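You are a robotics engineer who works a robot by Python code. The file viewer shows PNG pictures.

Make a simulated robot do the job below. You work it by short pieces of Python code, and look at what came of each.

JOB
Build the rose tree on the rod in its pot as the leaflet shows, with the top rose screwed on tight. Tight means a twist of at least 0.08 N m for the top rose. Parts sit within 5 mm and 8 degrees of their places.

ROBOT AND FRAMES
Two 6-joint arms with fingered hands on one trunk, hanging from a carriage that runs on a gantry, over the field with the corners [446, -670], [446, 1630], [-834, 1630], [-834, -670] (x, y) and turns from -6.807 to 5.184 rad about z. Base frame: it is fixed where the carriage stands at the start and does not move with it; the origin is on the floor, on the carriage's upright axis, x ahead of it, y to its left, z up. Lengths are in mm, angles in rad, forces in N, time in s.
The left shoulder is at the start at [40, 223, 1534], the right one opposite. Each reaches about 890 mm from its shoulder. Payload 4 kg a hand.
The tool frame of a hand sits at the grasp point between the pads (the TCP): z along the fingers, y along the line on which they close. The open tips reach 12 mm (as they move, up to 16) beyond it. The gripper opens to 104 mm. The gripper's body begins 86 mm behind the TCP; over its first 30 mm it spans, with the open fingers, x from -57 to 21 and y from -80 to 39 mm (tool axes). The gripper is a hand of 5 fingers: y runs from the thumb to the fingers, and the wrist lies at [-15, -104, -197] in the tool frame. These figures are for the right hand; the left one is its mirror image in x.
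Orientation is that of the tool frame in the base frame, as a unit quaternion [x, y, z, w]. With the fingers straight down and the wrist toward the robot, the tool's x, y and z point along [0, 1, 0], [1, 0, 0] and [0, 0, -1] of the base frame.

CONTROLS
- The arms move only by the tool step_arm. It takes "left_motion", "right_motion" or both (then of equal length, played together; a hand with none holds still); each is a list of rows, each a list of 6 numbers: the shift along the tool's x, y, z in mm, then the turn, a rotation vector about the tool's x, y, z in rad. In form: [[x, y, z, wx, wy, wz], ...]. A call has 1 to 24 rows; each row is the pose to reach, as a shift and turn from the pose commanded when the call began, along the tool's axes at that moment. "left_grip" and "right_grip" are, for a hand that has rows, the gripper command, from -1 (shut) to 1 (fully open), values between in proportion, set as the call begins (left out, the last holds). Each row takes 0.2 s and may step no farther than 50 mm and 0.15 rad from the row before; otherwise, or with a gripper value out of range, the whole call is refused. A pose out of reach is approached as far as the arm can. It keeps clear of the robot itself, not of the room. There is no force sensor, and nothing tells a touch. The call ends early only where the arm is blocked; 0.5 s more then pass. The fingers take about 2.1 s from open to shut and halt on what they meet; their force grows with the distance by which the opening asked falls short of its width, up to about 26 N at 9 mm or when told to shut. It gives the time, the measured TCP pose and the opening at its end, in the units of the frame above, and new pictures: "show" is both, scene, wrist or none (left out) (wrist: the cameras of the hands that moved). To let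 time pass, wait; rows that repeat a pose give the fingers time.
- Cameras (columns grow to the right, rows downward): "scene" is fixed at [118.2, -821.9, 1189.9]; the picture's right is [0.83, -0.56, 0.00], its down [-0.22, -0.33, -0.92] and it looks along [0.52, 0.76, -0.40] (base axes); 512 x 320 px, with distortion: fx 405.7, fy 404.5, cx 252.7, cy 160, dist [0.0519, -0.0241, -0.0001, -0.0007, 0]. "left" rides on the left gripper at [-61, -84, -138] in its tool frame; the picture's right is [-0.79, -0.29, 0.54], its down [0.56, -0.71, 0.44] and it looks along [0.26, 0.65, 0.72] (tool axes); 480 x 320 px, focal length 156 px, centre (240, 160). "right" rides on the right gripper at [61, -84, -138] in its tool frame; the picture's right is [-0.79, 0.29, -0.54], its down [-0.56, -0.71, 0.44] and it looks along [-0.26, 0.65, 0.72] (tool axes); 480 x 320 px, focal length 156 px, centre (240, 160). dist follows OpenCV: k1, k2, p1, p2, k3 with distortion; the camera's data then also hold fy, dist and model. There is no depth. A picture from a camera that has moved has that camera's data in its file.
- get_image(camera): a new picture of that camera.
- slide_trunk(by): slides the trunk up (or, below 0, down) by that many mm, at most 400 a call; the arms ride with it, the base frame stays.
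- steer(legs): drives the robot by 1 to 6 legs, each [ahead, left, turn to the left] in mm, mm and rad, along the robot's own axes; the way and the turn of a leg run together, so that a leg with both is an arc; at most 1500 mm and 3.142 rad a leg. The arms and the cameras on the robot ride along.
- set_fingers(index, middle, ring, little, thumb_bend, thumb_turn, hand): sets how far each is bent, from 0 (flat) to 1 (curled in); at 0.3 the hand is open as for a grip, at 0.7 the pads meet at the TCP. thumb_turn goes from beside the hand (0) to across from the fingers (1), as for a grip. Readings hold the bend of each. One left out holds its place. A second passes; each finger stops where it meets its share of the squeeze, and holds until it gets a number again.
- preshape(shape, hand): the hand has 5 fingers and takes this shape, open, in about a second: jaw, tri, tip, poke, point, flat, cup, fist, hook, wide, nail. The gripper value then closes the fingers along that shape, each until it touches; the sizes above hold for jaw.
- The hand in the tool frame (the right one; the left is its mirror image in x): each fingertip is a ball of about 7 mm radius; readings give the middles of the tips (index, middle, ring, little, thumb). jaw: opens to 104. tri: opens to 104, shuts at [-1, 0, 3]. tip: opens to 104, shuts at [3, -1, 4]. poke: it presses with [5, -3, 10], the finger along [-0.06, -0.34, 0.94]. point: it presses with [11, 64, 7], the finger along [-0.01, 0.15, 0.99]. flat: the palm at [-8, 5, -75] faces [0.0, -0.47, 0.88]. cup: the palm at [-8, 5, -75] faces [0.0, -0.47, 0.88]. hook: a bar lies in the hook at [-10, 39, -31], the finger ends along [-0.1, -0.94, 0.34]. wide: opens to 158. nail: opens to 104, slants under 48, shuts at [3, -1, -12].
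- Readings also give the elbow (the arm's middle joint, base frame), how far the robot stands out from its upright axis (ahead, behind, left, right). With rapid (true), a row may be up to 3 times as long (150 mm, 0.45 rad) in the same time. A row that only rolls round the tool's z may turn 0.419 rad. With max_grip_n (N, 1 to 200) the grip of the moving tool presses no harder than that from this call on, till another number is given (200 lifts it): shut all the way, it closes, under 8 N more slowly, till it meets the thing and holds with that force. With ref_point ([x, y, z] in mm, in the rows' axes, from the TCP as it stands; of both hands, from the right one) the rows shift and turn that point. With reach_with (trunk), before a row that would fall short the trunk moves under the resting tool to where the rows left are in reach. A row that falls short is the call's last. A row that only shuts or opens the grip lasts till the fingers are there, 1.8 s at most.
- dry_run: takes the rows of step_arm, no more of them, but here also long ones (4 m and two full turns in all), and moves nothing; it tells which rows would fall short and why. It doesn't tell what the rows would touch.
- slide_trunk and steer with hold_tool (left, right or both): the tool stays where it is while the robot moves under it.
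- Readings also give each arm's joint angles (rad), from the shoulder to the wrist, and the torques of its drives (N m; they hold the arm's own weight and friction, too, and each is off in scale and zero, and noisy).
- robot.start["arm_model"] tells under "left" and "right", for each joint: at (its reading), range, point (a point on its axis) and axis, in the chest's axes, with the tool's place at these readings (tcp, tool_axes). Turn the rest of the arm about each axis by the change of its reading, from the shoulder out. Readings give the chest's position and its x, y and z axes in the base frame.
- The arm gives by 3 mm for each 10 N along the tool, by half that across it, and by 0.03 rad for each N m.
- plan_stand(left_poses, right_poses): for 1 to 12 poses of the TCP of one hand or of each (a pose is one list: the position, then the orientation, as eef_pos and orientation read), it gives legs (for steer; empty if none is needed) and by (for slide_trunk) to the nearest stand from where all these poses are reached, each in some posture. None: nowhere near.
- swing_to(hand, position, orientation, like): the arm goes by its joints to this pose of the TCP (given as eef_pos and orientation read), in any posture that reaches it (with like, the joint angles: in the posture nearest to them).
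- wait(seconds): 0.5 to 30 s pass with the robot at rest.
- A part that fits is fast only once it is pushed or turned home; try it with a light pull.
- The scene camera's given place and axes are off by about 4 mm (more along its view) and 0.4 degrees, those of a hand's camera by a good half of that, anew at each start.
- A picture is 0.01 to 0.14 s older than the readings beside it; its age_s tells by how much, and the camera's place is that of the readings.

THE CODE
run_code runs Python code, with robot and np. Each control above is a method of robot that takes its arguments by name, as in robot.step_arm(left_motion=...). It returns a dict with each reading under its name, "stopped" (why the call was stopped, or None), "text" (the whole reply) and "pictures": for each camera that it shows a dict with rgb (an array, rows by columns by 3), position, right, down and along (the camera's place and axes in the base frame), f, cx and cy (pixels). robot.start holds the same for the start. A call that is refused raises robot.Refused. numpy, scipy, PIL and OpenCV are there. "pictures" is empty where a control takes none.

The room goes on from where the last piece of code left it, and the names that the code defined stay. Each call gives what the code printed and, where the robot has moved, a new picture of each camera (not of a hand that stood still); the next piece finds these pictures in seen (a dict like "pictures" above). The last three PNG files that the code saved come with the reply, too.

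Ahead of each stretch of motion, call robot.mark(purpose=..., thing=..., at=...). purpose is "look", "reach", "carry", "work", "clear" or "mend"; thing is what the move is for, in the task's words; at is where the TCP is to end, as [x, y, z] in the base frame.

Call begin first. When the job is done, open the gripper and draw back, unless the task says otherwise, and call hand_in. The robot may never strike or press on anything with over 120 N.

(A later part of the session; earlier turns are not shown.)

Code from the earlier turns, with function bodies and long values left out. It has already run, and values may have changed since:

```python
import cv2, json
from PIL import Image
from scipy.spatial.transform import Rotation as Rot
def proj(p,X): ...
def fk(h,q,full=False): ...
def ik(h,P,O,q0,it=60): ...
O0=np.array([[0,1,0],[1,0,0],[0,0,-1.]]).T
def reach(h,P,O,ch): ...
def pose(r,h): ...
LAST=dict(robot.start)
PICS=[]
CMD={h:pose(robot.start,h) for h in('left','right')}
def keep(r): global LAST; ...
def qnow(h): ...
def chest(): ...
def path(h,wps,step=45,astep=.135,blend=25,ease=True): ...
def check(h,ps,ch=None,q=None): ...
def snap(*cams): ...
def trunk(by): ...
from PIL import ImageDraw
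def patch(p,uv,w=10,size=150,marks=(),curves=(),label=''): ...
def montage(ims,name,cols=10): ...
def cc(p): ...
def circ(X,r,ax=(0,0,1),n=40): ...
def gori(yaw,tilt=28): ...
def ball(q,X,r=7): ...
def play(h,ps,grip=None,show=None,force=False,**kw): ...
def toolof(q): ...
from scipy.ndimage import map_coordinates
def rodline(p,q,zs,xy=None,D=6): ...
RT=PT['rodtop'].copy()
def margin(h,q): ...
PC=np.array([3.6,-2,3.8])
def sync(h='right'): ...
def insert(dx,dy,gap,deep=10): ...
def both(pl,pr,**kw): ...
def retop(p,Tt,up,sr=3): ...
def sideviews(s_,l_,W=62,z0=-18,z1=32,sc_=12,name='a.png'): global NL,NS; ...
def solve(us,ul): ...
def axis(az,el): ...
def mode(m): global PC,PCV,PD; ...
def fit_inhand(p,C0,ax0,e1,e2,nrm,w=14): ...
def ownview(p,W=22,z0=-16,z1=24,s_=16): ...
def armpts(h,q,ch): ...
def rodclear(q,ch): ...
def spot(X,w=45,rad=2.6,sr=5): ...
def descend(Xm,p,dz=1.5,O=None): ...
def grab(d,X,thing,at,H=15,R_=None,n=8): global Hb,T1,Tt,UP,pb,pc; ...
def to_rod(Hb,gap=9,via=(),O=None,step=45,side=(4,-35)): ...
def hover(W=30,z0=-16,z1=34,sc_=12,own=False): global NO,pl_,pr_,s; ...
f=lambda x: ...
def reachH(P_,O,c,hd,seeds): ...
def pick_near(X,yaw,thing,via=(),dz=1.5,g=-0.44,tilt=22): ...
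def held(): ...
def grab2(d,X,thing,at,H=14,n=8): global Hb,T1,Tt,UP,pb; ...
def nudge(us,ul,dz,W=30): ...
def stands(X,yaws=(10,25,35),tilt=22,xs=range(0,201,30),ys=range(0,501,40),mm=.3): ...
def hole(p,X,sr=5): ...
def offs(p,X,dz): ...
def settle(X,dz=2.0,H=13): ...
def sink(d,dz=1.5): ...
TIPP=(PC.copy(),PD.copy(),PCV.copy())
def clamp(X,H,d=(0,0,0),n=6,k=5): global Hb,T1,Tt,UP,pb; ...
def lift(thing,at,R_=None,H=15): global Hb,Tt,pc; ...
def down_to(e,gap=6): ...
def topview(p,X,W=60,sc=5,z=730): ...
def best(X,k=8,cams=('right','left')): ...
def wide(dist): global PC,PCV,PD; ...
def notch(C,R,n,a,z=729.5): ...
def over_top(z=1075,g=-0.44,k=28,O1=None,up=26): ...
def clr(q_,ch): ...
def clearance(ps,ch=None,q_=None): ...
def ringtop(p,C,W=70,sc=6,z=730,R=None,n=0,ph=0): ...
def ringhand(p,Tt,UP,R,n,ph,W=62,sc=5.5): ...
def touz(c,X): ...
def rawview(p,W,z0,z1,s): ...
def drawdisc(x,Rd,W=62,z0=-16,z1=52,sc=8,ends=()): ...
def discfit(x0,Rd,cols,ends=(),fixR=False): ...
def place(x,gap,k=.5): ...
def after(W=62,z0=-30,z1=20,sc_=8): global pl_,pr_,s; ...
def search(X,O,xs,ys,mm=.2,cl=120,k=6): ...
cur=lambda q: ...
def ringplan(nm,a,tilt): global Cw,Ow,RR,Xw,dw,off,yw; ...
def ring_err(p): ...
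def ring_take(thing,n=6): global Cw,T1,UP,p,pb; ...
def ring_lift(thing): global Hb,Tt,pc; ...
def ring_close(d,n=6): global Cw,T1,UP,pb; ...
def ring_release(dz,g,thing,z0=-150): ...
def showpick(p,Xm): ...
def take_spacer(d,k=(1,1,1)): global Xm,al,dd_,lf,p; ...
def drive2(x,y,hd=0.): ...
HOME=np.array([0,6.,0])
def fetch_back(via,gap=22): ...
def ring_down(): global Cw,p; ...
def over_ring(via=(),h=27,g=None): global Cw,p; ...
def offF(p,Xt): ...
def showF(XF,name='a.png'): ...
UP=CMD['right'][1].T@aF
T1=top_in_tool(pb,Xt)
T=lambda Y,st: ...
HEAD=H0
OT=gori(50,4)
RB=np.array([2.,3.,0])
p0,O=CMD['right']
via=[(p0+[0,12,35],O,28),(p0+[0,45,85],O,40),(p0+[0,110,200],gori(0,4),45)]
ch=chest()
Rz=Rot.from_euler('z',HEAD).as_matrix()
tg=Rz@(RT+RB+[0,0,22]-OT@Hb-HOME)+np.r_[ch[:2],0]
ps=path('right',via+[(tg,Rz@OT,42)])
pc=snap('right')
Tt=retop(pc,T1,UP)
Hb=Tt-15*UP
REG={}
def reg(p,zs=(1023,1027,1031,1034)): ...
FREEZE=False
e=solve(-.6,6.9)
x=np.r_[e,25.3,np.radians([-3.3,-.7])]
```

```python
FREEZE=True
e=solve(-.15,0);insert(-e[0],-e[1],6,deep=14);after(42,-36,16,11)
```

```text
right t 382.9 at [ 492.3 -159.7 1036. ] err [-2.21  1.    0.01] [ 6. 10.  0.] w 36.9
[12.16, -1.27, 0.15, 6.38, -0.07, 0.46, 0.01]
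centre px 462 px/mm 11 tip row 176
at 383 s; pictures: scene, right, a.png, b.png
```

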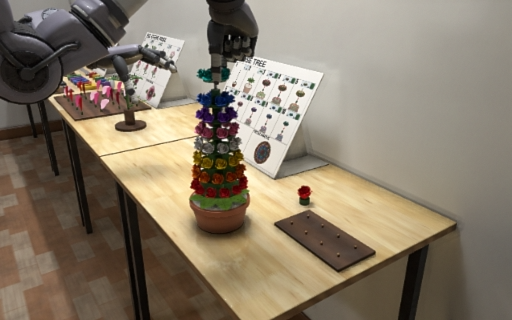

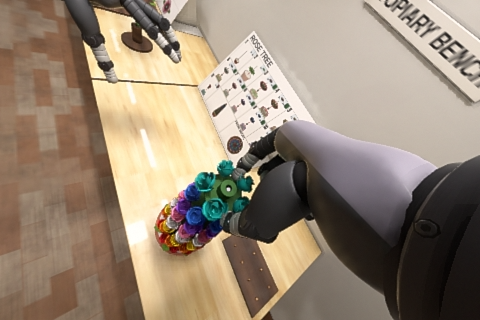

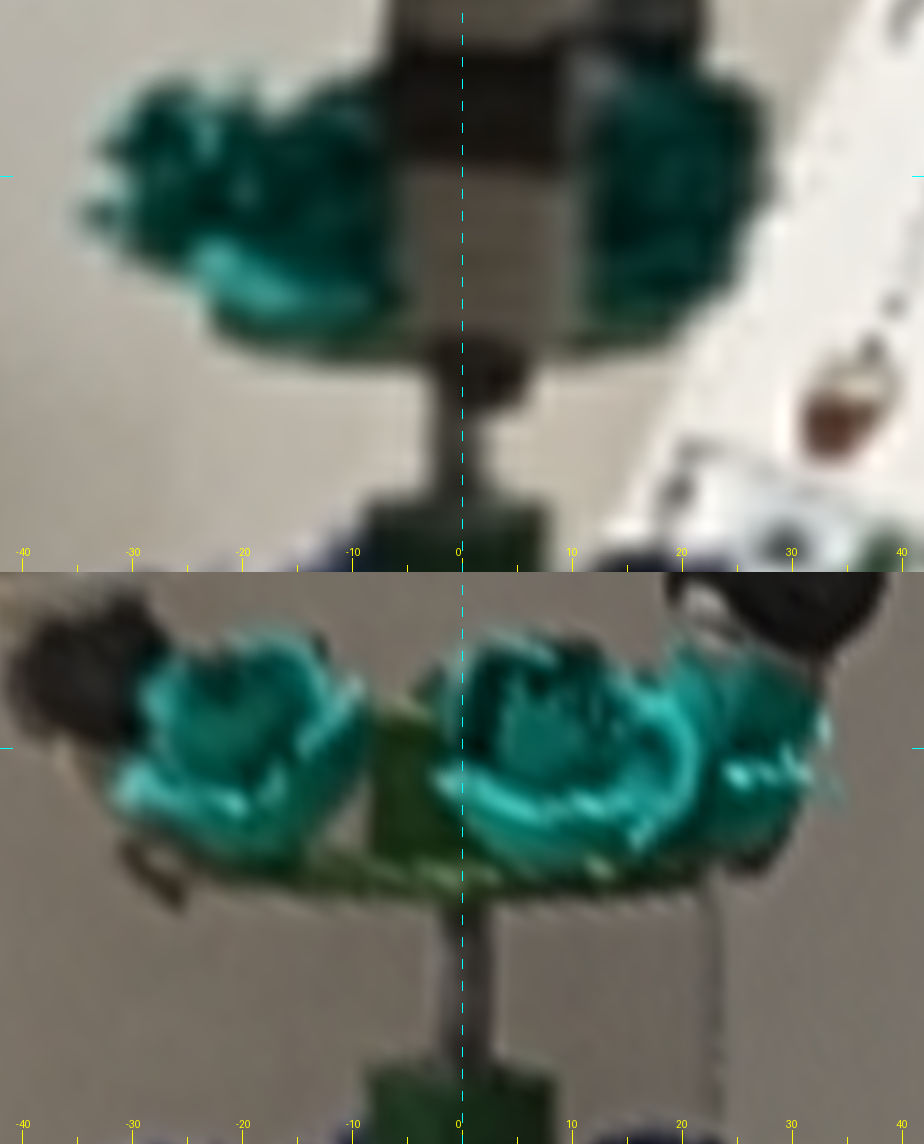

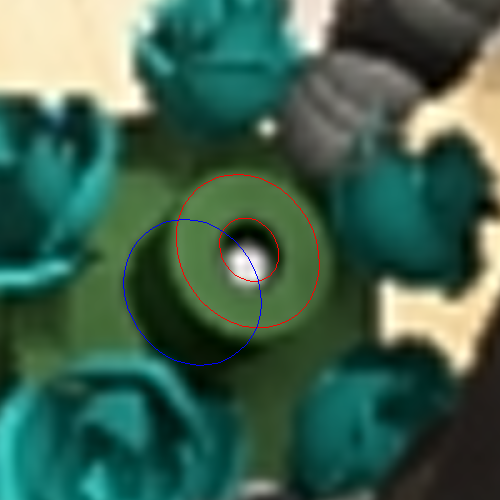

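```python
ring_release(16,0.15,'teal ring',z0=-100)
TR=np.array([686,-192,742.])
c=[]
for i,p_ in enumerate(PICS):
    if not p_['rd']: continue
    q=cc(p_);v=TR-np.array(q['position'])
    if v@np.array(q['along'])<.4*np.linalg.norm(v): continue
    uv=proj(q,TR+[0,0,6])[0]
    if not(15<uv[0]<465 and 15<uv[1]<300): continue
    g_=p_['rgb'][int(uv[1])-1:int(uv[1])+2,int(uv[0])-1:int(uv[0])+2].reshape(-1,3).mean(0)
    if g_[0]>g_[1]*2.2: c.append((round(float((v@np.array(q['along']))/q['f']),2),i,p_['cam'],p_['rd']['time']))
c=sorted(c);sel=[]
for x_ in c:
    if all(np.linalg.norm(np.array(cc(PICS[x_[1]])['position'])-cc(PICS[y_[1]])['position'])>40 for y_ in sel): sel.append(x_)
print(sel[:12])
def sideof(p,C,W=28,z0=712,z1=772,s=6):
    q=cc(p);c=np.array(q['position']);v=(C-c)[:2];v/=np.linalg.norm(v);n=np.array([v[1],-v[0]])
    u=(np.arange(int(2*W*s))+.5)/s-W;z=z1-(np.arange(int((z1-z0)*s))+.5)/s;U,Z=np.meshgrid(u,z)
    X=np.stack([C[0]+U*n[0],C[1]+U*n[1],Z],-1);uv=proj(q,X.reshape(-1,3)).reshape(*U.shape,2).astype(np.float32)
    im=Image.fromarray(cv2.remap(p['rgb'],uv[...,0],uv[...,1],cv2.INTER_CUBIC));d=ImageDraw.Draw(im)
    for zz in range(720,771,10): d.line([0,(z1-zz)*s,10,(z1-zz)*s],fill='cyan');d.text((12,(z1-zz)*s-5),str(zz),fill='cyan')
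    for k in range(-20,21,10): d.line([(k+W)*s,im.height-10,(k+W)*s,im.height],fill='cyan')
    d.text((60,2),'%s %s el %d az %d'%(p['cam'],p['rd']['time'],np.degrees(np.arctan2(c[2]-740,np.linalg.norm((C-c)[:2]))),np.degrees(np.arctan2(v[1],v[0]))),fill='blue');return im
montage([sideof(PICS[i],TR) for _,i,_,_ in sel[:12]],'b.png',4)
```

```text
right t 383.7 at [ 493.  -158.9 1020.5] err [-1.51  1.8   0.51] [5. 8. 2.] w 36.9
[11.85, -1.25, 0.06, 6.54, -0.19, 0.5, -0.02]
tips apart 51.1
right t 385.3 at [ 493.  -158.9 1020.6] err [-1.51  1.8   0.61] [7. 7. 0.] w 61.5
[12.37, -1.31, 0.13, 6.28, -0.15, 0.41, 0.0]
[(0.78, 124, 'right', 120.1), (1.48, 11, 'right', 8.8), (1.63, 334, 'right', 339.2), (1.71, 13, 'right', 11.0), (1.71, 315, 'right', 318.1), (1.77, 34, 'right', 34.9), (1.77, 138, 'right', 135.9), (1.8, 121, 'left', 115.3), (1.84, 364, 'right', 371.3), (1.91, 116, 'right', 105.8), (2.06, 55, 'right', 50.1), (2.07, 20, 'right', 21.8)]
at 385 s; pictures: scene, right, a.png, b.png
```

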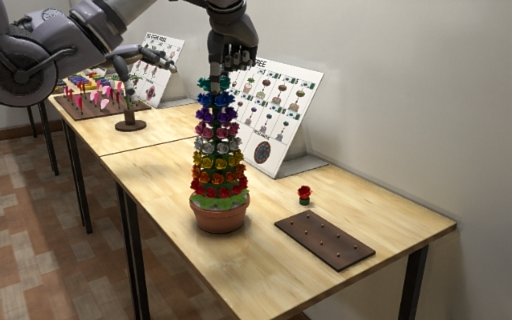

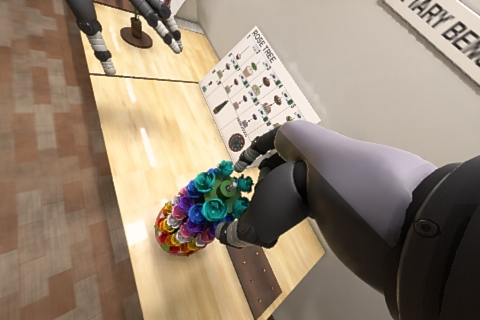

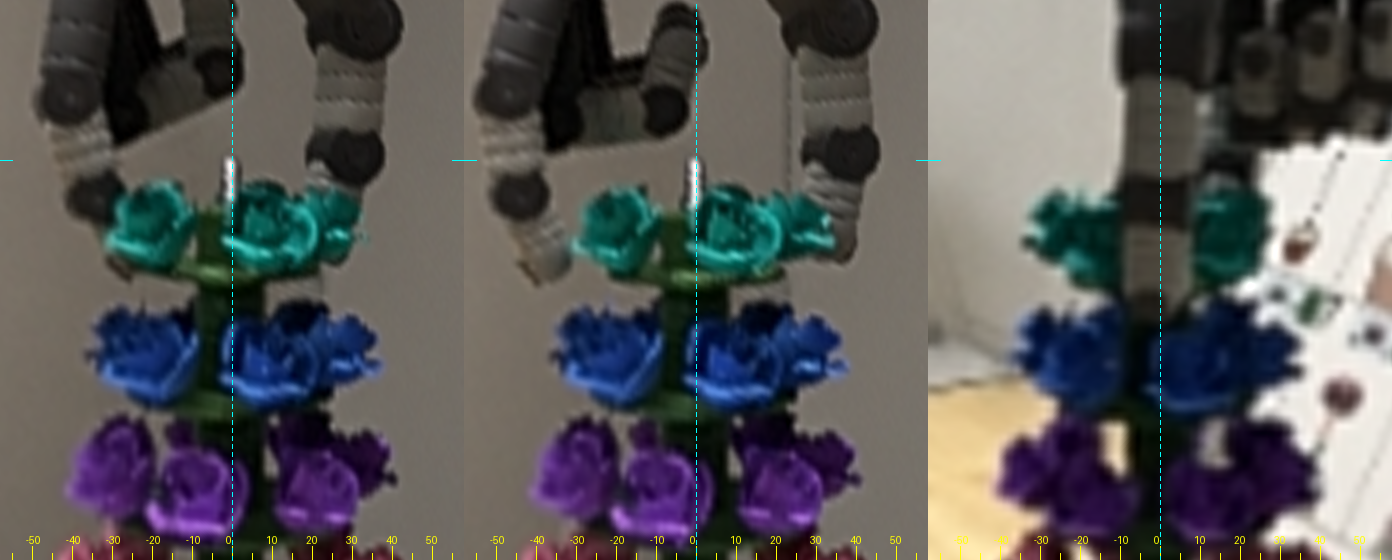

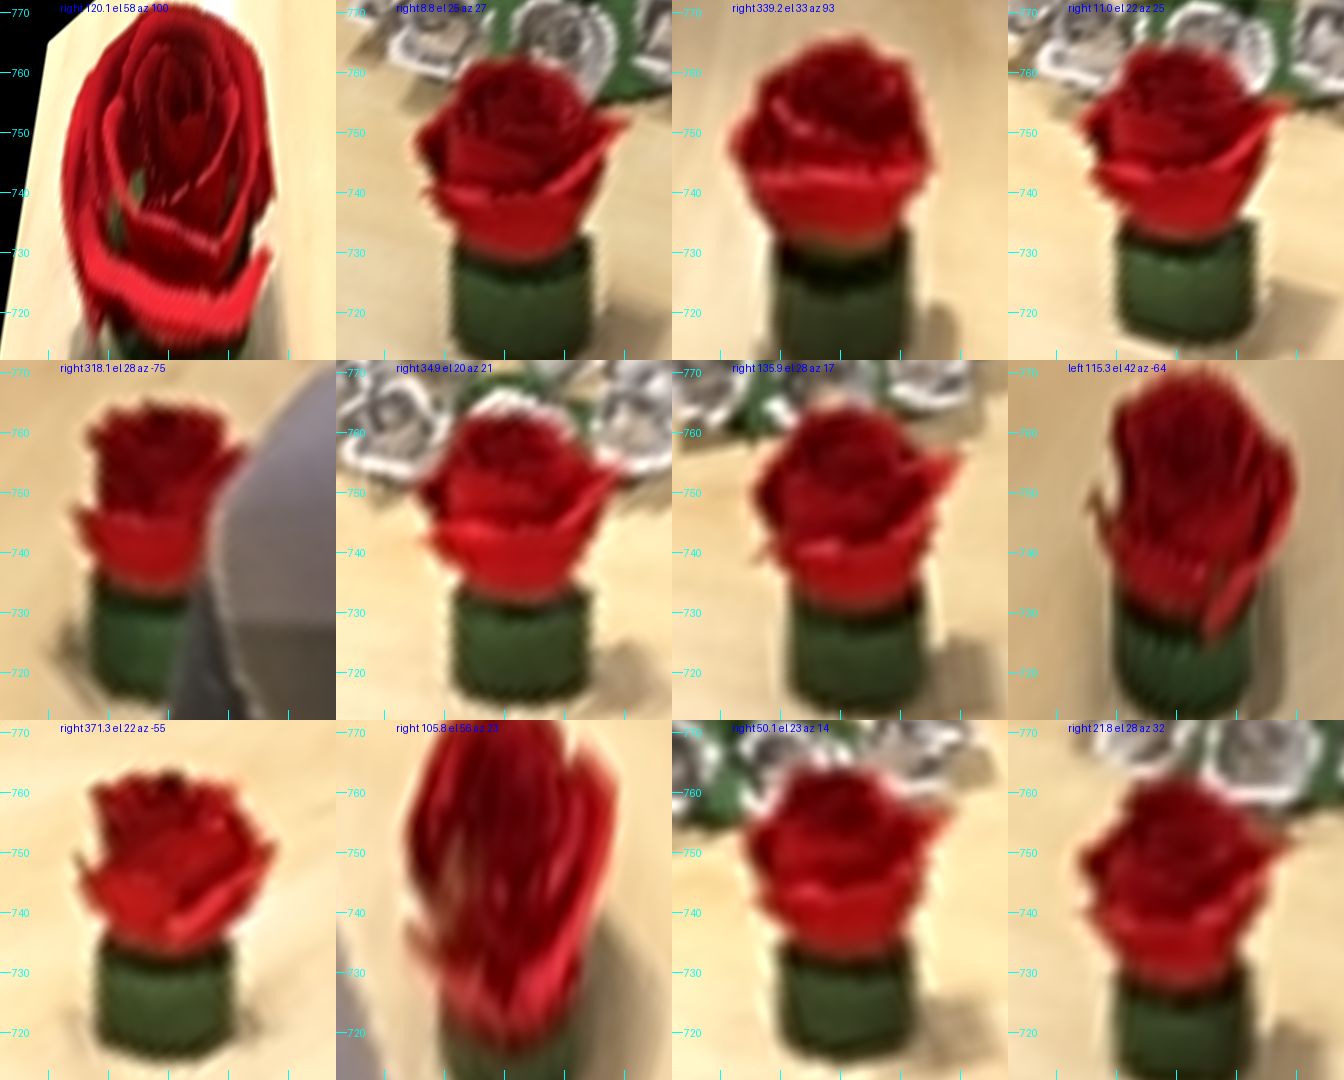

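```python
FREEZE=False
def vori(yaw): return Rot.from_euler('z',yaw,degrees=True).as_matrix()@O0
print(O0)
Pz=RT+[0,0,13]
def yawrange(ch,mm=.1,y0=20):
    m_,q0=reach('right',Pz,vori(y0),ch)
    if m_<mm: return None
    out=[]
    for sg in(1,-1):
        q_=q0;y=y0
        while abs(y-y0)<260:
            q2,e=ik('right',Pz-ch,vori(y+sg*10),q_,30)
            if e>1 or margin('right',q2)<mm or np.abs(q2-q_).max()>.5: break
            q_=q2;y+=sg*10
        out.append(y)
    return out[1],out[0]
for dz in(60,120,170,210):
    print('trunk +',dz)
    for cy in(0,60,120,180):
        print('  cy',cy,[(cx,yawrange(np.array([cx,cy,1409.+dz]),y0=40)) for cx in(0,60,120,180,240)])
```

```text
[[ 0.  1.  0.]
 [ 1.  0.  0.]
 [ 0.  0. -1.]]
trunk + 60
  cy 0 [(0, None), (60, None), (120, None), (180, None), (240, None)]
  cy 60 [(0, (20, 80)), (60, (20, 80)), (120, None), (180, None), (240, None)]
  cy 120 [(0, (-20, 80)), (60, (-10, 90)), (120, None), (180, None), (240, None)]
  cy 180 [(0, (-100, 90)), (60, (-90, 90)), (120, None), (180, None), (240, None)]
trunk + 120
  cy 0 [(0, None), (60, None), (120, None), (180, None), (240, None)]
  cy 60 [(0, (10, 90)), (60, (20, 90)), (120, (20, 90)), (180, None), (240, None)]
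  cy 120 [(0, (-20, 100)), (60, (-20, 90)), (120, (-10, 100)), (180, None), (240, None)]
  cy 180 [(0, (-110, 100)), (60, (-110, 100)), (120, (-70, 100)), (180, None), (240, None)]
trunk + 170
  cy 0 [(0, None), (60, None), (120, None), (180, None), (240, None)]
  cy 60 [(0, (10, 110)), (60, (20, 100)), (120, (20, 100)), (180, (20, 100)), (240, None)]
  cy 120 [(0, (-30, 110)), (60, (-20, 100)), (120, (-20, 100)), (180, (-10, 110)), (240, None)]
  cy 180 [(0, (-130, 110)), (60, (-120, 100)), (120, (-120, 110)), (180, (-70, 110)), (240, (-60, 120))]
trunk + 210
  cy 0 [(0, (40, 140)), (60, None), (120, None), (180, None), (240, None)]
  cy 60 [(0, (10, 150)), (60, (10, 110)), (120, (20, 110)), (180, (20, 110)), (240, (20, 110))]
  cy 120 [(0, (-30, 140)), (60, (-30, 110)), (120, (-20, 110)), (180, (-20, 110)), (240, (-20, 120))]
  cy 180 [(0, (-160, 120)), (60, (-140, 120)), (120, (-130, 110)), (180, (-130, 120)), (240, (-80, 120))]
at 385 s; pictures: none, as the robot has not moved
```

```python
for dz in(0,60,120,170,210):
    print('trunk +',dz)
    for cy in(200,230,260,300):
        print('  cy',cy,[(cx,yawrange(np.array([cx,cy,1409.+dz]),y0=0)) for cx in(-40,0,40,80,120,160)])
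ch=np.array([60,220,1409.+170]);q_=reach('right',Pz,vori(100),ch)[1]
for y in range(100,-181,-20):
    q_,e=ik('right',Pz-ch,vori(y),q_,40);pts=fk('right',q_,True)[2]+ch;print(y,q_,round(e,1),round(float(margin('right',q_)),2),pts[2].round(),pts[4].round())
```

```text
trunk + 0
  cy 200 [(-40, (-90, 80)), (0, (-80, 80)), (40, None), (80, None), (120, None), (160, None)]
  cy 230 [(-40, (-90, 80)), (0, (-80, 80)), (40, (-80, 90)), (80, None), (120, None), (160, None)]
  cy 260 [(-40, (-90, 80)), (0, (-80, 80)), (40, (-70, 90)), (80, None), (120, None), (160, None)]
  cy 300 [(-40, (-90, 80)), (0, (-80, 80)), (40, (-70, 90)), (80, None), (120, None), (160, None)]
trunk + 60
  cy 200 [(-40, (-100, 90)), (0, (-100, 90)), (40, (-90, 90)), (80, None), (120, None), (160, None)]
  cy 230 [(-40, (-100, 90)), (0, (-100, 90)), (40, (-90, 90)), (80, (-90, 100)), (120, None), (160, None)]
  cy 260 [(-40, (-110, 90)), (0, (-100, 90)), (40, (-90, 90)), (80, (-90, 100)), (120, (0, 0)), (160, None)]
  cy 300 [(-40, (-110, 90)), (0, (-100, 90)), (40, (-90, 90)), (80, (-90, 100)), (120, None), (160, None)]
trunk + 120
  cy 200 [(-40, (-120, 100)), (0, (-110, 100)), (40, (-110, 100)), (80, (-110, 100)), (120, (-100, 110)), (160, None)]
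  cy 230 [(-40, (-130, 120)), (0, (-110, 100)), (40, (-110, 100)), (80, (-110, 100)), (120, (-100, 110)), (160, (-100, 110))]
  cy 260 [(-40, (-150, 100)), (0, (-120, 100)), (40, (-110, 100)), (80, (-110, 100)), (120, (-100, 110)), (160, (-100, 110))]
  cy 300 [(-40, (-150, 90)), (0, (-120, 100)), (40, (-110, 100)), (80, (-110, 100)), (120, (-100, 110)), (160, (-100, 20))]
trunk + 170
  cy 200 [(-40, (-140, 100)), (0, (-140, 120)), (40, (-120, 110)), (80, (-120, 110)), (120, (-120, 110)), (160, (-120, 110))]
  cy 230 [(-40, (-140, 90)), (0, (-140, 130)), (40, (-130, 110)), (80, (-120, 110)), (120, (-120, 110)), (160, (-120, 110))]
  cy 260 [(-40, (-130, 80)), (0, (-170, 110)), (40, (-130, 110)), (80, (-120, 110)), (120, (-120, 110)), (160, (-120, 120))]
  cy 300 [(-40, (-130, 70)), (0, (-150, 90)), (40, (-140, 120)), (80, (-130, 110)), (120, (-120, 110)), (160, (-120, 120))]
trunk + 210
  cy 200 [(-40, (-120, 90)), (0, (-150, 110)), (40, (-150, 130)), (80, (-130, 110)), (120, (-130, 110)), (160, (-130, 120))]
  cy 230 [(-40, (-120, 80)), (0, (-150, 100)), (40, (-160, 150)), (80, (-140, 120)), (120, (-130, 120)), (160, (-130, 120))]
  cy 260 [(-40, (-120, 70)), (0, (-140, 90)), (40, (-170, 130)), (80, (-140, 120)), (120, (-130, 120)), (160, (-130, 120))]
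  cy 300 [(-40, (-110, 60)), (0, (-140, 80)), (40, (-170, 100)), (80, (-150, 130)), (120, (-140, 120)), (160, (-130, 120))]
100 [ 0.27  0.47  1.35  1.09 -1.79 -1.75] 0.0 0.22 [ 212. -158. 1291.] [ 516. -253. 1249.]
80 [ 0.14  0.54  1.49  1.17 -1.55 -1.42] 0.0 0.46 [ 171. -180. 1291.] [ 480. -258. 1249.]
60 [ 0.    0.58  1.63  1.14 -1.29 -1.08] 0.0 0.68 [ 131. -192. 1291.] [ 444. -251. 1249.]
40 [-0.11  0.57  1.75  0.96 -1.09 -0.69] 0.0 0.56 [  97. -188. 1287.] [ 413. -232. 1249.]
20 [-0.19  0.49  1.82  0.64 -0.98 -0.28] 0.0 0.49 [  74. -164. 1274.] [ 390. -203. 1249.]
0 [-0.21  0.36  1.84  0.29 -0.98  0.11] 0.0 0.47 [  64. -125. 1258.] [ 379. -168. 1249.]
-20 [-0.19  0.23  1.82 -0.05 -1.04  0.47] 0.0 0.5 [  68.  -82. 1244.] [ 380. -131. 1249.]
-40 [-0.14  0.12  1.76 -0.33 -1.15  0.81] 0.2 0.56 [  84.  -44. 1236.] [ 394.  -97. 1249.]
-60 [-0.06  0.04  1.67 -0.53 -1.3   1.12] 0.2 0.46 [ 109.  -17. 1234.] [ 418.  -70. 1249.]
-80 [ 0.03 -0.    1.56 -0.64 -1.48  1.42] 0.2 0.38 [ 142.   -2. 1236.] [ 450.  -53. 1249.]
-100 [ 0.14 -0.01  1.43 -0.65 -1.68  1.71] 0.1 0.33 [ 178.    2. 1242.] [ 487.  -47. 1249.]
-120 [ 0.25 -0.    1.3  -0.58 -1.86  2.02] 0.1 0.15 [ 214.   -2. 1253.] [ 523.  -55. 1249.]
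-140 [ 0.35  0.03  1.18 -0.42 -2.    2.34] 0.1 0.0 [ 246.  -13. 1266.] [ 554.  -74. 1249.]
-160 [ 0.43  0.08  1.08 -0.2  -2.01  2.69] 30.9 0.0 [ 271.  -29. 1280.] [ 577. -103. 1250.]
-180 [ 0.49  0.14  1.03  0.06 -2.01  3.  ] 50.0 0.0 [ 287.  -50. 1292.] [ 589. -137. 1251.]
at 385 s; pictures: none, as the robot has not moved
```

```python
def base_u(p,C,z=(724,729)):
    "lateral place of the green base's two edges, seen in this picture"
    q=cc(p);c=np.array(q['position']);v=(C-c)[:2];v/=np.linalg.norm(v);n=np.array([v[1],-v[0]]);u=np.arange(-20,20,.1);pr=0
    for zz in np.linspace(*z,4):
        uv=proj(q,np.c_[C[0]+u*n[0],C[1]+u*n[1],np.full(len(u),zz)]);pr=pr+map_coordinates(p['rgb'][...,0].astype(float),[uv[:,1],uv[:,0]],order=3)
    g_=np.gradient(pr);a=u[:160][np.argmin(g_[:160])];b=u[240:][np.argmax(g_[240:])];return n,(a+b)/2,b-a
A=[];B=[]
for i in(11,334,13,34,138,364,55,20,len(PICS)-2):
    n,u,w=base_u(PICS[i],TR);print(i,PICS[i]['cam'],n,round(u,1),round(w,1));A.append(n);B.append(u)
TR[:2]+=np.linalg.lstsq(np.array(A),np.array(B),rcond=None)[0];print(TR)
H0=HEAD;HEAD=0;PCs=PC;PC=np.array([-1,1,3.])
for y in(30,45,60,75): print(y,search(np.r_[TR[:2],735.5],vori(y),range(140,321,20),range(-200,41,20),mm=.25,cl=140,k=5))
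HEAD=H0;PC=PCs
```

```text
11 right [ 0.46 -0.89] 3.0 23.8
334 right [1.   0.06] 0.2 23.5
13 right [ 0.44 -0.9 ] 1.7 23.4
34 right [ 0.37 -0.93] 2.8 23.2
138 right [ 0.29 -0.96] 3.0 23.3
364 right [-0.82 -0.57] -0.5 23.3
55 right [ 0.24 -0.97] 1.2 23.1
20 right [ 0.54 -0.84] 1.2 23.3
379 scene [ 0.74 -0.67] 1.6 24.6
[ 686.91 -193.82  742.  ]
30 []
45 []
60 []
75 []
at 385 s; pictures: none, as the robot has not moved
```

```python
H0=HEAD;HEAD=0;Pk=np.r_[TR[:2],738.5]
for y in(45,60,75,90):
    print('yaw',y)
    for cy in(0,-40,-80,-120):
        row=[]
        for cx in(180,210,240,270,300):
            ch=np.array([cx,cy,1409.]);m_,q_=reach('right',Pk,vori(y),ch);row.append((cx,round(float(m_),2),min(clr(q_,ch)[0])))
        print('  ',cy,row)
HEAD=H0
```

```text
yaw 45
   0 [(180, 0.39, 84), (210, 0.39, 84), (240, 0.39, 84), (270, 0.39, 84), (300, 0.39, 85)]
   -40 [(180, 0.24, 90), (210, 0.23, 90), (240, 0.22, 89), (270, 0.21, 88), (300, 0.19, 86)]
   -80 [(180, 0.09, 97), (210, 0.07, 95), (240, 0.05, 93), (270, 0.03, 91), (300, 0.0, 89)]
   -120 [(180, -0.05, 105), (210, -0.08, 102), (240, -0.11, 99), (270, -0.15, 96), (300, -0.18, 92)]
yaw 60
   0 [(180, 0.45, 88), (210, 0.45, 89), (240, 0.46, 91), (270, 0.46, 92), (300, 0.47, 93)]
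   -40 [(180, 0.31, 97), (210, 0.3, 97), (240, 0.29, 97), (270, 0.28, 96), (300, 0.28, 96)]
   -80 [(180, 0.16, 106), (210, 0.15, 105), (240, 0.13, 103), (270, 0.11, 101), (300, 0.09, 99)]
   -120 [(180, 0.03, 116), (210, -0.0, 113), (240, -0.03, 110), (270, -0.06, 107), (300, -0.09, 103)]
yaw 75
   0 [(180, 0.31, 98), (210, 0.48, 91), (240, 0.48, 92), (270, 0.49, 92), (300, 0.5, 93)]
   -40 [(180, 0.34, 105), (210, 0.33, 100), (240, 0.33, 99), (270, 0.32, 99), (300, 0.32, 98)]
   -80 [(180, 0.21, 115), (210, 0.19, 109), (240, 0.17, 107), (270, 0.16, 105), (300, 0.14, 103)]
   -120 [(180, 0.08, 127), (210, 0.05, 119), (240, 0.02, 115), (270, -0.0, 112), (300, -0.03, 108)]
yaw 90
   0 [(180, -1.0, 98), (210, 0.34, 104), (240, 0.47, 96), (270, 0.48, 95), (300, 0.49, 95)]
   -40 [(180, -1.0, 149), (210, 0.34, 111), (240, 0.33, 104), (270, 0.33, 102), (300, 0.32, 100)]
   -80 [(180, -1.0, 160), (210, 0.2, 120), (240, 0.19, 112), (270, 0.17, 109), (300, 0.15, 106)]
   -120 [(180, -1.0, 138), (210, 0.07, 131), (240, 0.05, 122), (270, 0.02, 117), (300, -0.01, 113)]
at 385 s; pictures: none, as the robot has not moved
```

```python
hd=np.radians(20);ST=np.array([190,-205.]);H0=HEAD;HEAD=hd;ch=np.r_[ST,1409.]
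Ok=vori(80);clearance([(Pk+[0,0,z],Ok) for z in(330,250,150,80,40,0)],ch,np.array([.3,0,2.,.4,-1.8,-.4]));HEAD=H0
sync();p0,O=CMD['right']
ps=path('right',[(p0+[0,0,28],O,26),(p0+[0,-6,56],vori(48)@Rot.from_euler('y',6,degrees=True).as_matrix(),30)]);print(check('right',ps)[:2])
```

```text
[ 687. -194. 1068.] 0.04 [196, 181] [418.0, -330.0, 1091.0]
[ 687. -194.  988.] 0.24 [219, 171] [386.0, -345.0, 1078.0]
[ 687. -194.  888.] 0.27 [236, 168] [370.0, -357.0, 1073.0]
[ 687. -194.  818.] 0.29 [235, 168] [375.0, -359.0, 1074.0]
[ 687. -194.  778.] 0.31 [230, 168] [386.0, -357.0, 1076.0]
[ 687. -194.  738.] 0.32 [220, 167] [404.0, -353.0, 1082.0]
(0.1, 0.13)
at 385 s; pictures: none, as the robot has not moved
```

```python
robot.mark(purpose='reach',thing='top rose',at=Pk.tolist())
play('right',ps)
r=keep(robot.preshape(shape='tri',hand='right'));print(r['right_fingertips'])
drive2(*ST,hd)
def check(h,ps,ch=None,q=None):
    ch=chest() if ch is None else np.array(ch,float);q=qnow(h) if q is None else q;m=9;dq=0;Rz=Rot.from_euler('z',HEAD).as_matrix()
    for p_,o in ps:
        q2,e=ik(h,Rz.T@(p_-ch),Rz.T@o,q);m=min(m,margin(h,q2) if e<1 else -1);dq=max(dq,np.abs(q2-q).max());q=q2
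    return round(float(m),2),round(float(dq),2),q
AX=np.array([-1,1.2,3.]);Xn=np.r_[TR[:2],735.5];Ok=vori(78)
ps=path('right',[(Xn+[0,0,90]-Ok@AX,Ok,45),(Xn+[0,0,42]-Ok@AX,Ok,30)]);print(check('right',ps)[:2])
r=play('right',ps,grip=-0.1,max_grip_n=20);print(r['right_fingertips'],r['chest position'])
p,l_,s=snap('right','left','scene')
def tips3(r=None):
    r=r or LAST;P_,O_=pose(r,'right');return P_+np.array(r['right_fingertips'])[[0,1,4]]@O_.T
def showR(C,zb=719.3,name='a.png',pics=None,ws=(36,26,20)):
    ims=[]
    for P_,w in zip(pics or (p,l_,s),ws):
        q=cc(P_);B=np.r_[C[:2],zb];uv=proj(q,B+[0,0,28])[0]
        ims.append(patch(P_,uv,w,480,curves=[(proj(q,circ(B+[0,0,h],11.6)),'yellow') for h in(0,14)]+[(ball(q,t),'cyan') for t in tips3()]))
    montage(ims,name,3)
showR(TR)
```

```text
right t 386.5 at [ 492.  -166.7 1077.5] err [-1.  -1.8  0.9] [2. 8. 4.] w 61.3
[[11.2, 58.0, 2.8], [-10.4, 54.1, 3.5], [-25.9, -7.4, -56.3], [-42.1, -10.2, -62.1], [0.9, -58.8, 2.2]]
steer 389.6 [188.8, -201.7, 1409.6] 0.3521 [709.1, -186.9, 1077.5]
(0.19, 0.12)
right t 391.7 at [ 685.3 -197.7  780.7] err [-0.38 -2.92  0.2 ] [-3. 14.  3.] w 45.5
[[7.5, 30.2, 4.1], [-10.1, 30.6, 4.4], [-26.0, -7.9, -54.7], [-42.1, -10.2, -62.1], [0.4, -30.5, 3.1]] [189.0, -202.1, 1409.6]
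at 392 s; pictures: scene, right, left, a.png
```

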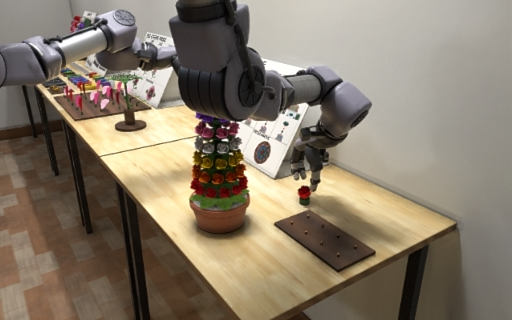

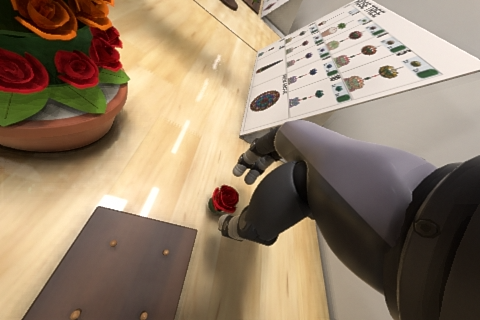

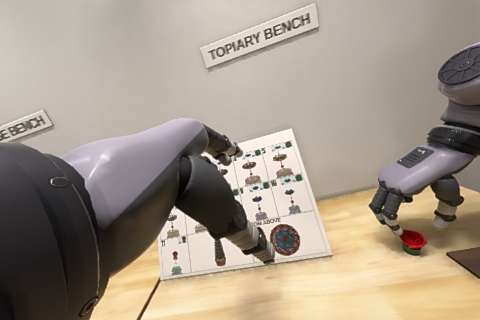

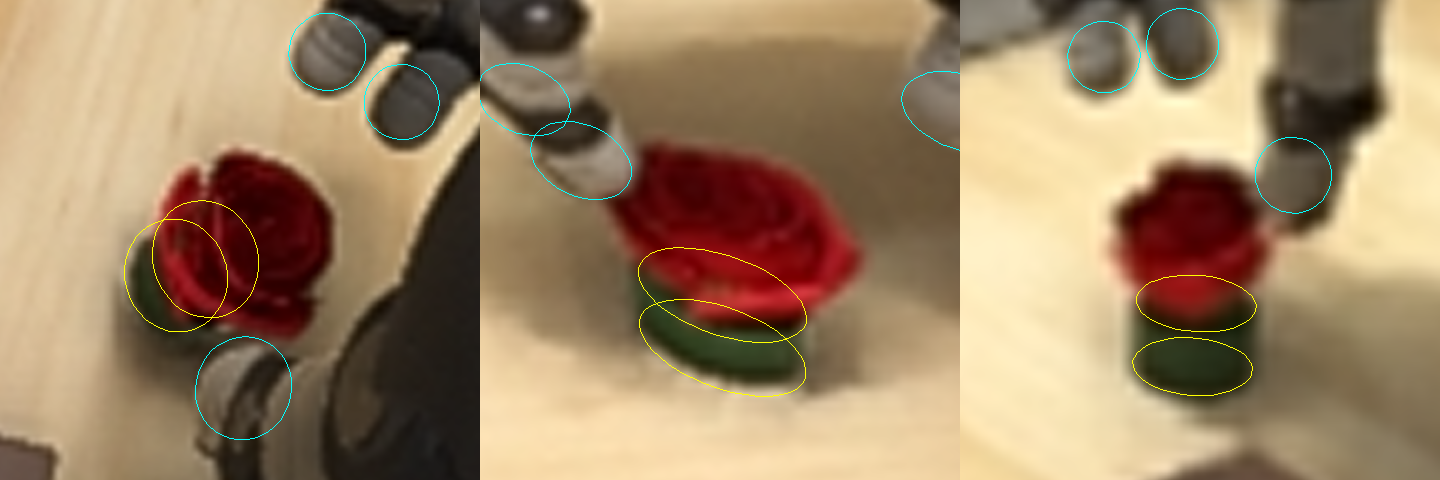

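```python
P_,O_=pose(LAST,'right');Pe,Oe=toolof(cc(p));d=Xn-(P_+O_@AX);print(d,Xn-(Pe+Oe@(AX+TIPP[2]-TIPP[0])))
p0,O=CMD['right'];d=(d+Xn-(Pe+Oe@(AX+TIPP[2]-TIPP[0])))/2
r=play('right',path('right',[(p0+[d[0],d[1],-14],O,14),(p0+d,O,10)]));print(r['right_joint torques'])
p,l_,s=snap('right','left','scene');P_,O_=pose(LAST,'right');Pe,Oe=toolof(cc(p));print(Xn-(P_+O_@AX),Xn-(Pe+Oe@(AX+TIPP[2]-TIPP[0])))
showR(TR)
```

```text
[  0.43   2.92 -42.18] [ -0.88   3.94 -42.77]
right t 392.8 at [ 682.  -192.3  739.7] err [-3.46 -0.95  1.68] [-1. 12.  3.] w 45.9
[10.67, -0.33, 0.15, 6.71, -0.08, 0.14, 0.03]
[ 3.72 -2.49 -1.18] [ 2.26 -1.33 -0.59]
at 393 s; pictures: scene, right, a.png
```

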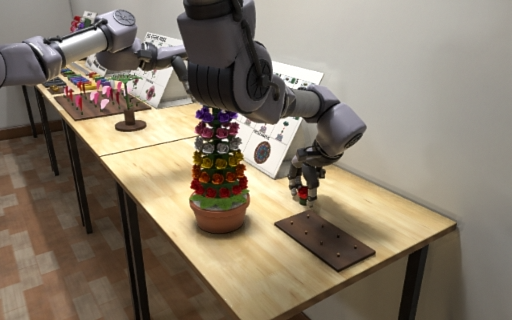

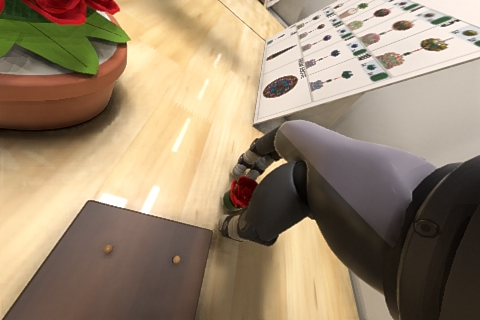

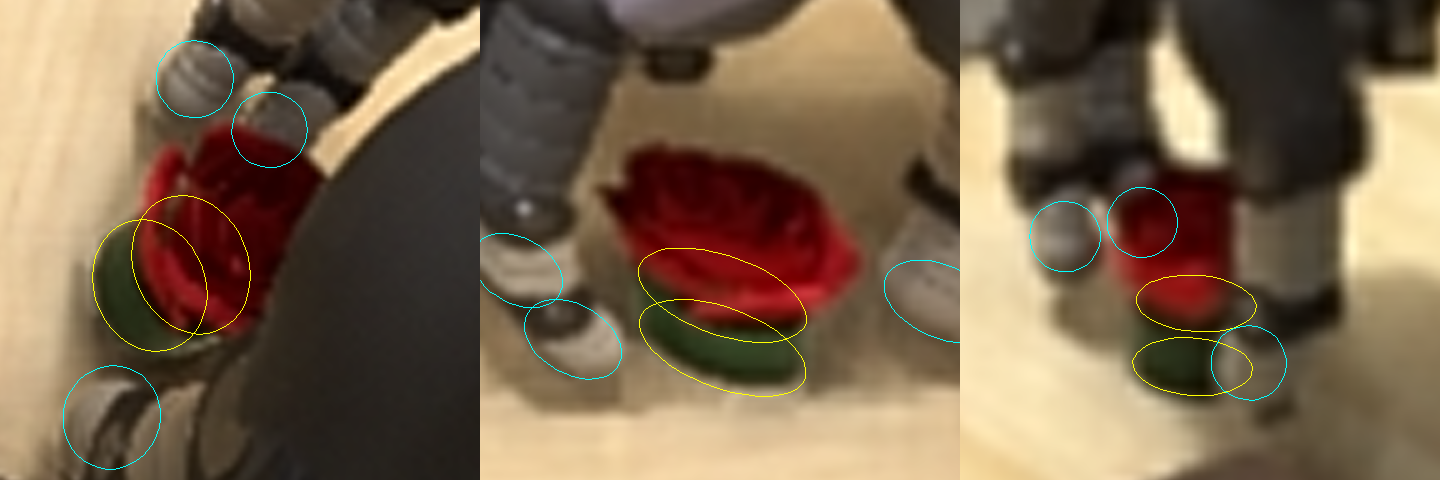

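```python
p0,O=CMD['right'];r=play('right',[(p0+[2.6,-1.6,-.8],O)]*5,grip=-1,max_grip_n=6);print(r['right_fingertips'],r['right_bend'],r['right_joint torques'])
p,l_,s=snap('right','left','scene');pb=p;showR(TR)
```

```text
right t 394.3 at [ 685.  -193.4  736.6] err [-3.06 -0.45 -0.62] [-1. 12.  3.] w 15.1
[[7.1, 12.3, 3.6], [-10.0, 14.0, 3.4], [-26.0, -7.9, -54.7], [-42.1, -10.2, -62.1], [0.1, -21.2, 4.2]] [0.65, 0.64, 0.95, 0.96, 0.62, 1.0] [10.96, 0.07, 0.04, 6.06, -0.1, 0.14, -0.04]
at 394 s; pictures: scene, right, a.png
```

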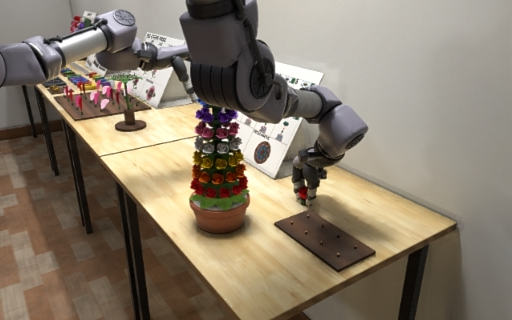

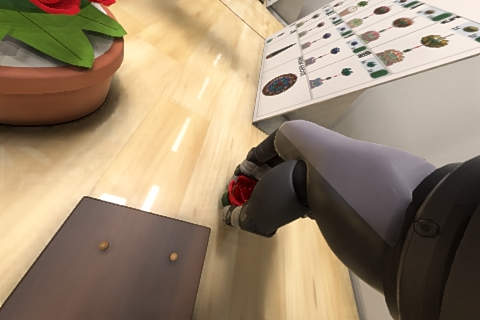

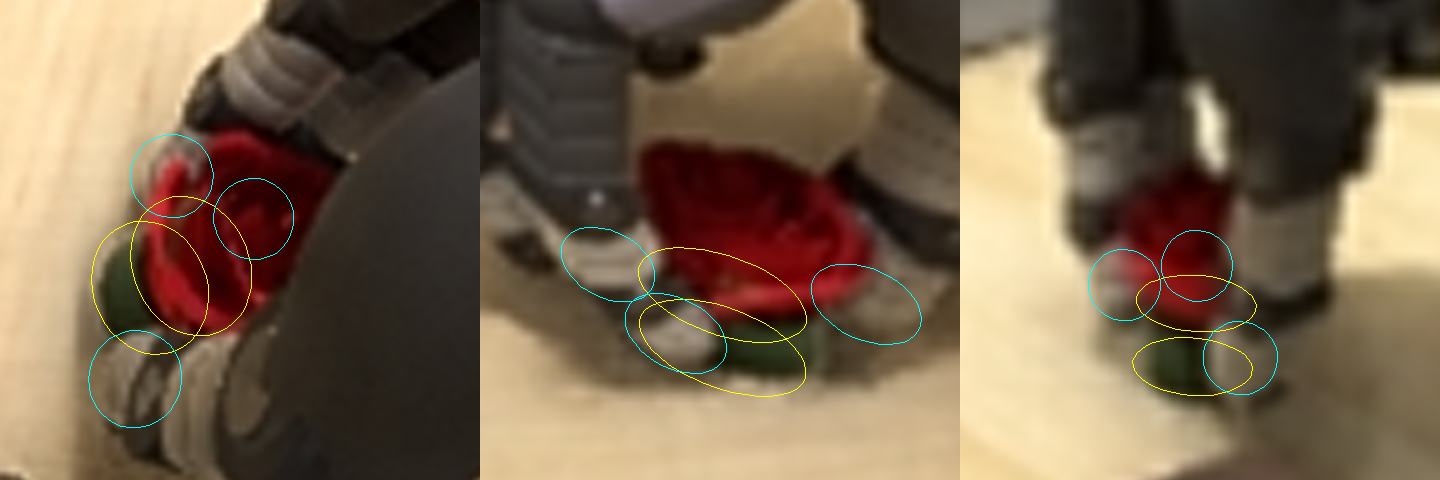

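```python
robot.mark(purpose='carry',thing='top rose',at=(RT+[0,0,20]).tolist())
p0,O=CMD['right'];r=play('right',[(p0+[0,0,z],O) for z in(5,14,30)]);print(r['right_fingertips'])
def circ3(r=None):
    t=np.array((r or LAST)['right_fingertips'])[[0,1,4]];A=2*(t[1:,:2]-t[0,:2]);b=(t[1:,:2]**2).sum(1)-(t[0,:2]**2).sum();c=np.linalg.solve(A,b);return c,np.linalg.norm(t[0,:2]-c)
print(circ3())
p,l_,s=snap('right','left','scene');pc=p
P_,O_=pose(LAST,'right');C=P_+O_@np.r_[circ3()[0],0]
montage([patch(pb,(236,196),30,360),patch(pc,(236,196),30,360),sideof(l_,C,30,738,798),sideof(s,C,30,738,798)],'a.png',4)
```

```text
right t 395.4 at [ 684.3 -192.4  767.1] err [-3.76  0.55 -0.12] [-1. 12.  3.] w 16.0
[[7.1, 12.3, 3.6], [-10.0, 14.0, 3.4], [-27.7, -6.6, -63.6], [-41.3, -9.3, -69.1], [0.6, -18.9, 3.2]]
(array([-2.94, -1.88]), np.float64(17.38083985497111))
at 395 s; pictures: scene, right, a.png
```

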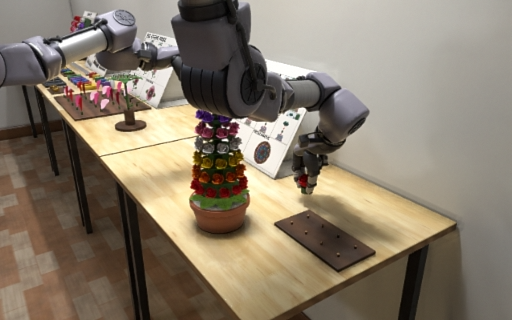

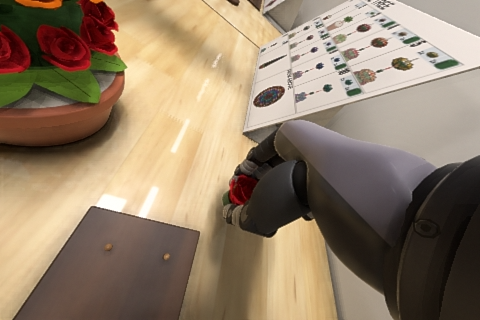

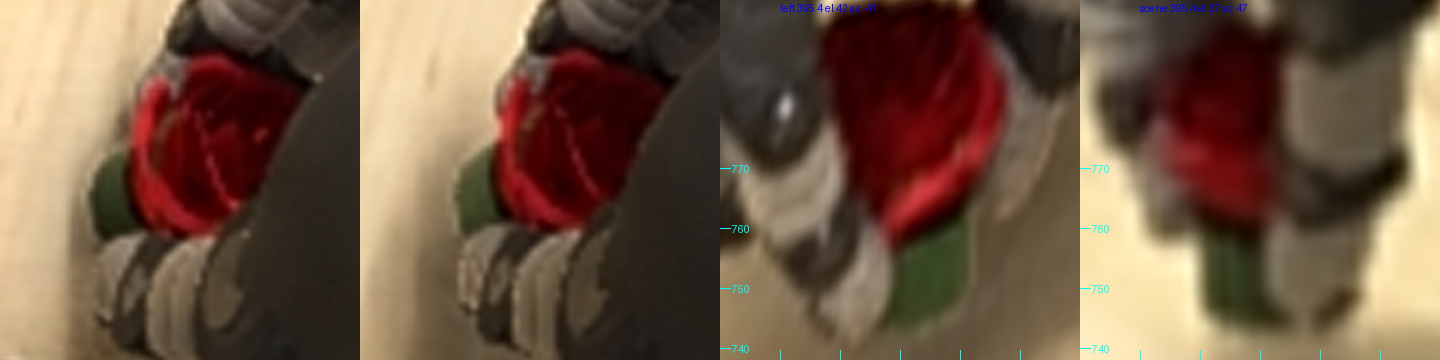

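```python
Hb=np.array([-2.9,-2.2,17.3]);SS=np.array([0,215.]);DZ=140;chS=np.r_[SS,1409.+DZ]
print(yawrange(chS,y0=0))
Rz=Rot.from_euler('z',HEAD).as_matrix();Pl,Ol=pose(LAST,'left');Plr=Rz.T@(Pl-chest());Olr=Rz.T@Ol;print(Plr,Olr)
cp=np.array([-61,-84,-138.]);cR=np.array([-.79,-.29,.54]);cD=np.array([.56,-.71,.44]);cA=np.array([.26,.65,.72])
def lview(Pr,Or):
    c=chS+Pr+Or@cp;v=Or.T@(RT-c);z=v@cA;uv=np.array([240+156*(v@cR)/z,160+156*(v@cD)/z]);return c,uv,z/156*z/np.linalg.norm(v),np.linalg.norm(v)
print(lview(Plr,Olr))
ql=qnow('left');res=[]
for x_ in(380,420,460,500):
  for y_ in(0,30,60,90,120):
    for dz_ in(-60,-100,-140):
      for yw_ in(-30,-15,0):
        Pr=np.array([x_,y_,Plr[2]+dz_]);Or=Rot.from_euler('z',yw_,degrees=True).as_matrix()@Olr
        q_,e=ik('left',Pr,Or,ql,30)
        if e<1 and margin('left',q_)>.12:
            c,uv,mmpx,dist=lview(Pr,Or)
            if 330<uv[0]<440 and 50<uv[1]<200: res.append((round(dist),round(mmpx,2),x_,y_,dz_,yw_,c.round().tolist(),uv.round().tolist(),round(float(margin('left',q_)),2)))
for x_ in sorted(res)[:10]: print(x_)
```

```text
(-120, 100)
[ 462.86  113.85 -434.9 ] [[ 0.36  0.82  0.45]
 [ 0.86 -0.11 -0.49]
 [-0.35  0.56 -0.75]]
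(array([ 310.45,  353.24, 1191.54]), array([474.05, 126.76]), np.float64(1.0794466156736187), np.float64(556.4146616969455))
(477, np.float64(1.93), 500, 0, -140, -30, [380.0, 312.0, 1052.0], [337.0, 91.0], 0.2)
(478, np.float64(1.32), 500, 30, -140, -15, [359.0, 308.0, 1052.0], [397.0, 73.0], 0.19)
(480, np.float64(2.03), 500, 0, -100, -30, [380.0, 312.0, 1092.0], [339.0, 107.0], 0.15)
(490, np.float64(1.58), 460, 30, -140, -15, [319.0, 308.0, 1052.0], [372.0, 80.0], 0.17)
(504, np.float64(1.86), 420, 30, -140, -15, [279.0, 308.0, 1052.0], [352.0, 86.0], 0.15)
(506, np.float64(2.01), 500, 30, -140, -30, [380.0, 342.0, 1052.0], [340.0, 89.0], 0.32)
(507, np.float64(1.35), 500, 60, -140, -15, [359.0, 338.0, 1052.0], [402.0, 71.0], 0.32)
(509, np.float64(1.43), 500, 60, -100, -15, [359.0, 338.0, 1092.0], [402.0, 91.0], 0.27)
(509, np.float64(2.11), 500, 30, -100, -30, [380.0, 342.0, 1092.0], [342.0, 105.0], 0.29)
(514, np.float64(2.2), 500, 30, -60, -30, [380.0, 342.0, 1132.0], [343.0, 120.0], 0.25)
at 395 s; pictures: none, as the robot has not moved
```

```python
def held3():
    c,R_=circ3();print('grip circle',c.round(1),R_.round(1));assert R_>15.5
sync('left');trunk(DZ);held3()
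ch=chest();Rz=Rot.from_euler('z',HEAD).as_matrix();OT=vori(55);RB=np.array([0,0,0.])
tg=Rz@(RT+[0,0,24]-OT@Hb-np.r_[SS,0])+np.r_[ch[:2],0]
Plw=Rz@np.array([500,32,Plr[2]-140])+ch;Olw=Rz@Rot.from_euler('z',-15,degrees=True).as_matrix()@Olr
pr=path('right',[(tg,Rz@OT,40)]);n=len(pr);pl=path('left',[(Plw,Olw,np.linalg.norm(Plw-CMD['left'][0])/(n-.01))]);print(n,len(pl),check('right',pr)[:2],check('left',pl)[:2],tg,Plw)
```

```text
[188.3, -202.9, 1549.5] [686.2, -193.7, 906.1] [584.4, 64.2, 1113.0] 397.6
grip circle [-2.9 -1.9] 17.4
7 7 (0.44, 0.1) (0.14, 0.13) [ 766.73 -378.72 1079.81] [646.59  -0.42 974.6 ]
at 398 s; pictures: scene, right, left
```

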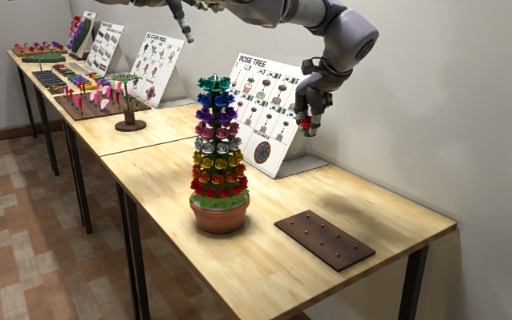

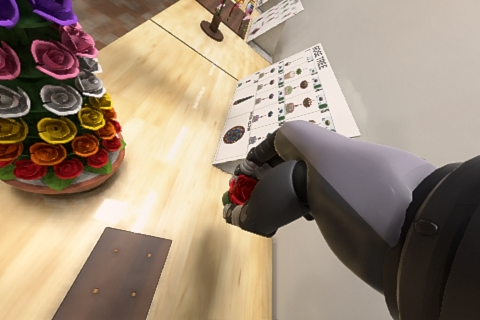

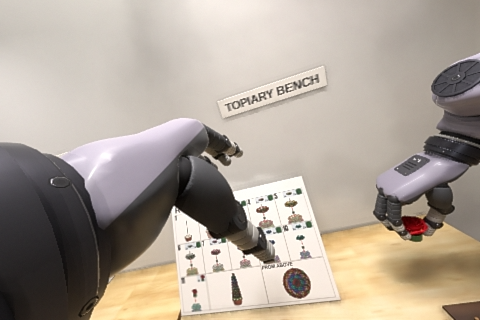

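```python
both(pl,pr);held3()
drive2(*SS,0.);held3()
hover(34,-26,50,10);print(REG,NS,NL)
```

```text
left 399.5 [644.2   0.6 975.5] [-2.39  1.02  0.9 ] 103.8
right 399.5 [ 764.9 -379.  1079. ] [-1.83 -0.28 -0.81] 16.0
grip circle [-2.9 -1.9] 17.4
steer 402.4 [-2.5, 210.5, 1548.8] 0.0008 [477.7, -156.9, 1078.3]
grip circle [-2.9 -1.6] 17.2
own [-4.58 -8.36 22.17]
reading [-4.73 -7.37 22.48]
centre px 340 px/mm 10 tip row 500
{'scene': np.float64(1.3999999999999861), 'left': np.float64(2.4499999999999824)} [ 0.88 -0.48] [-0.96 -0.28]
at 402 s; pictures: scene, right, left, a.png
```

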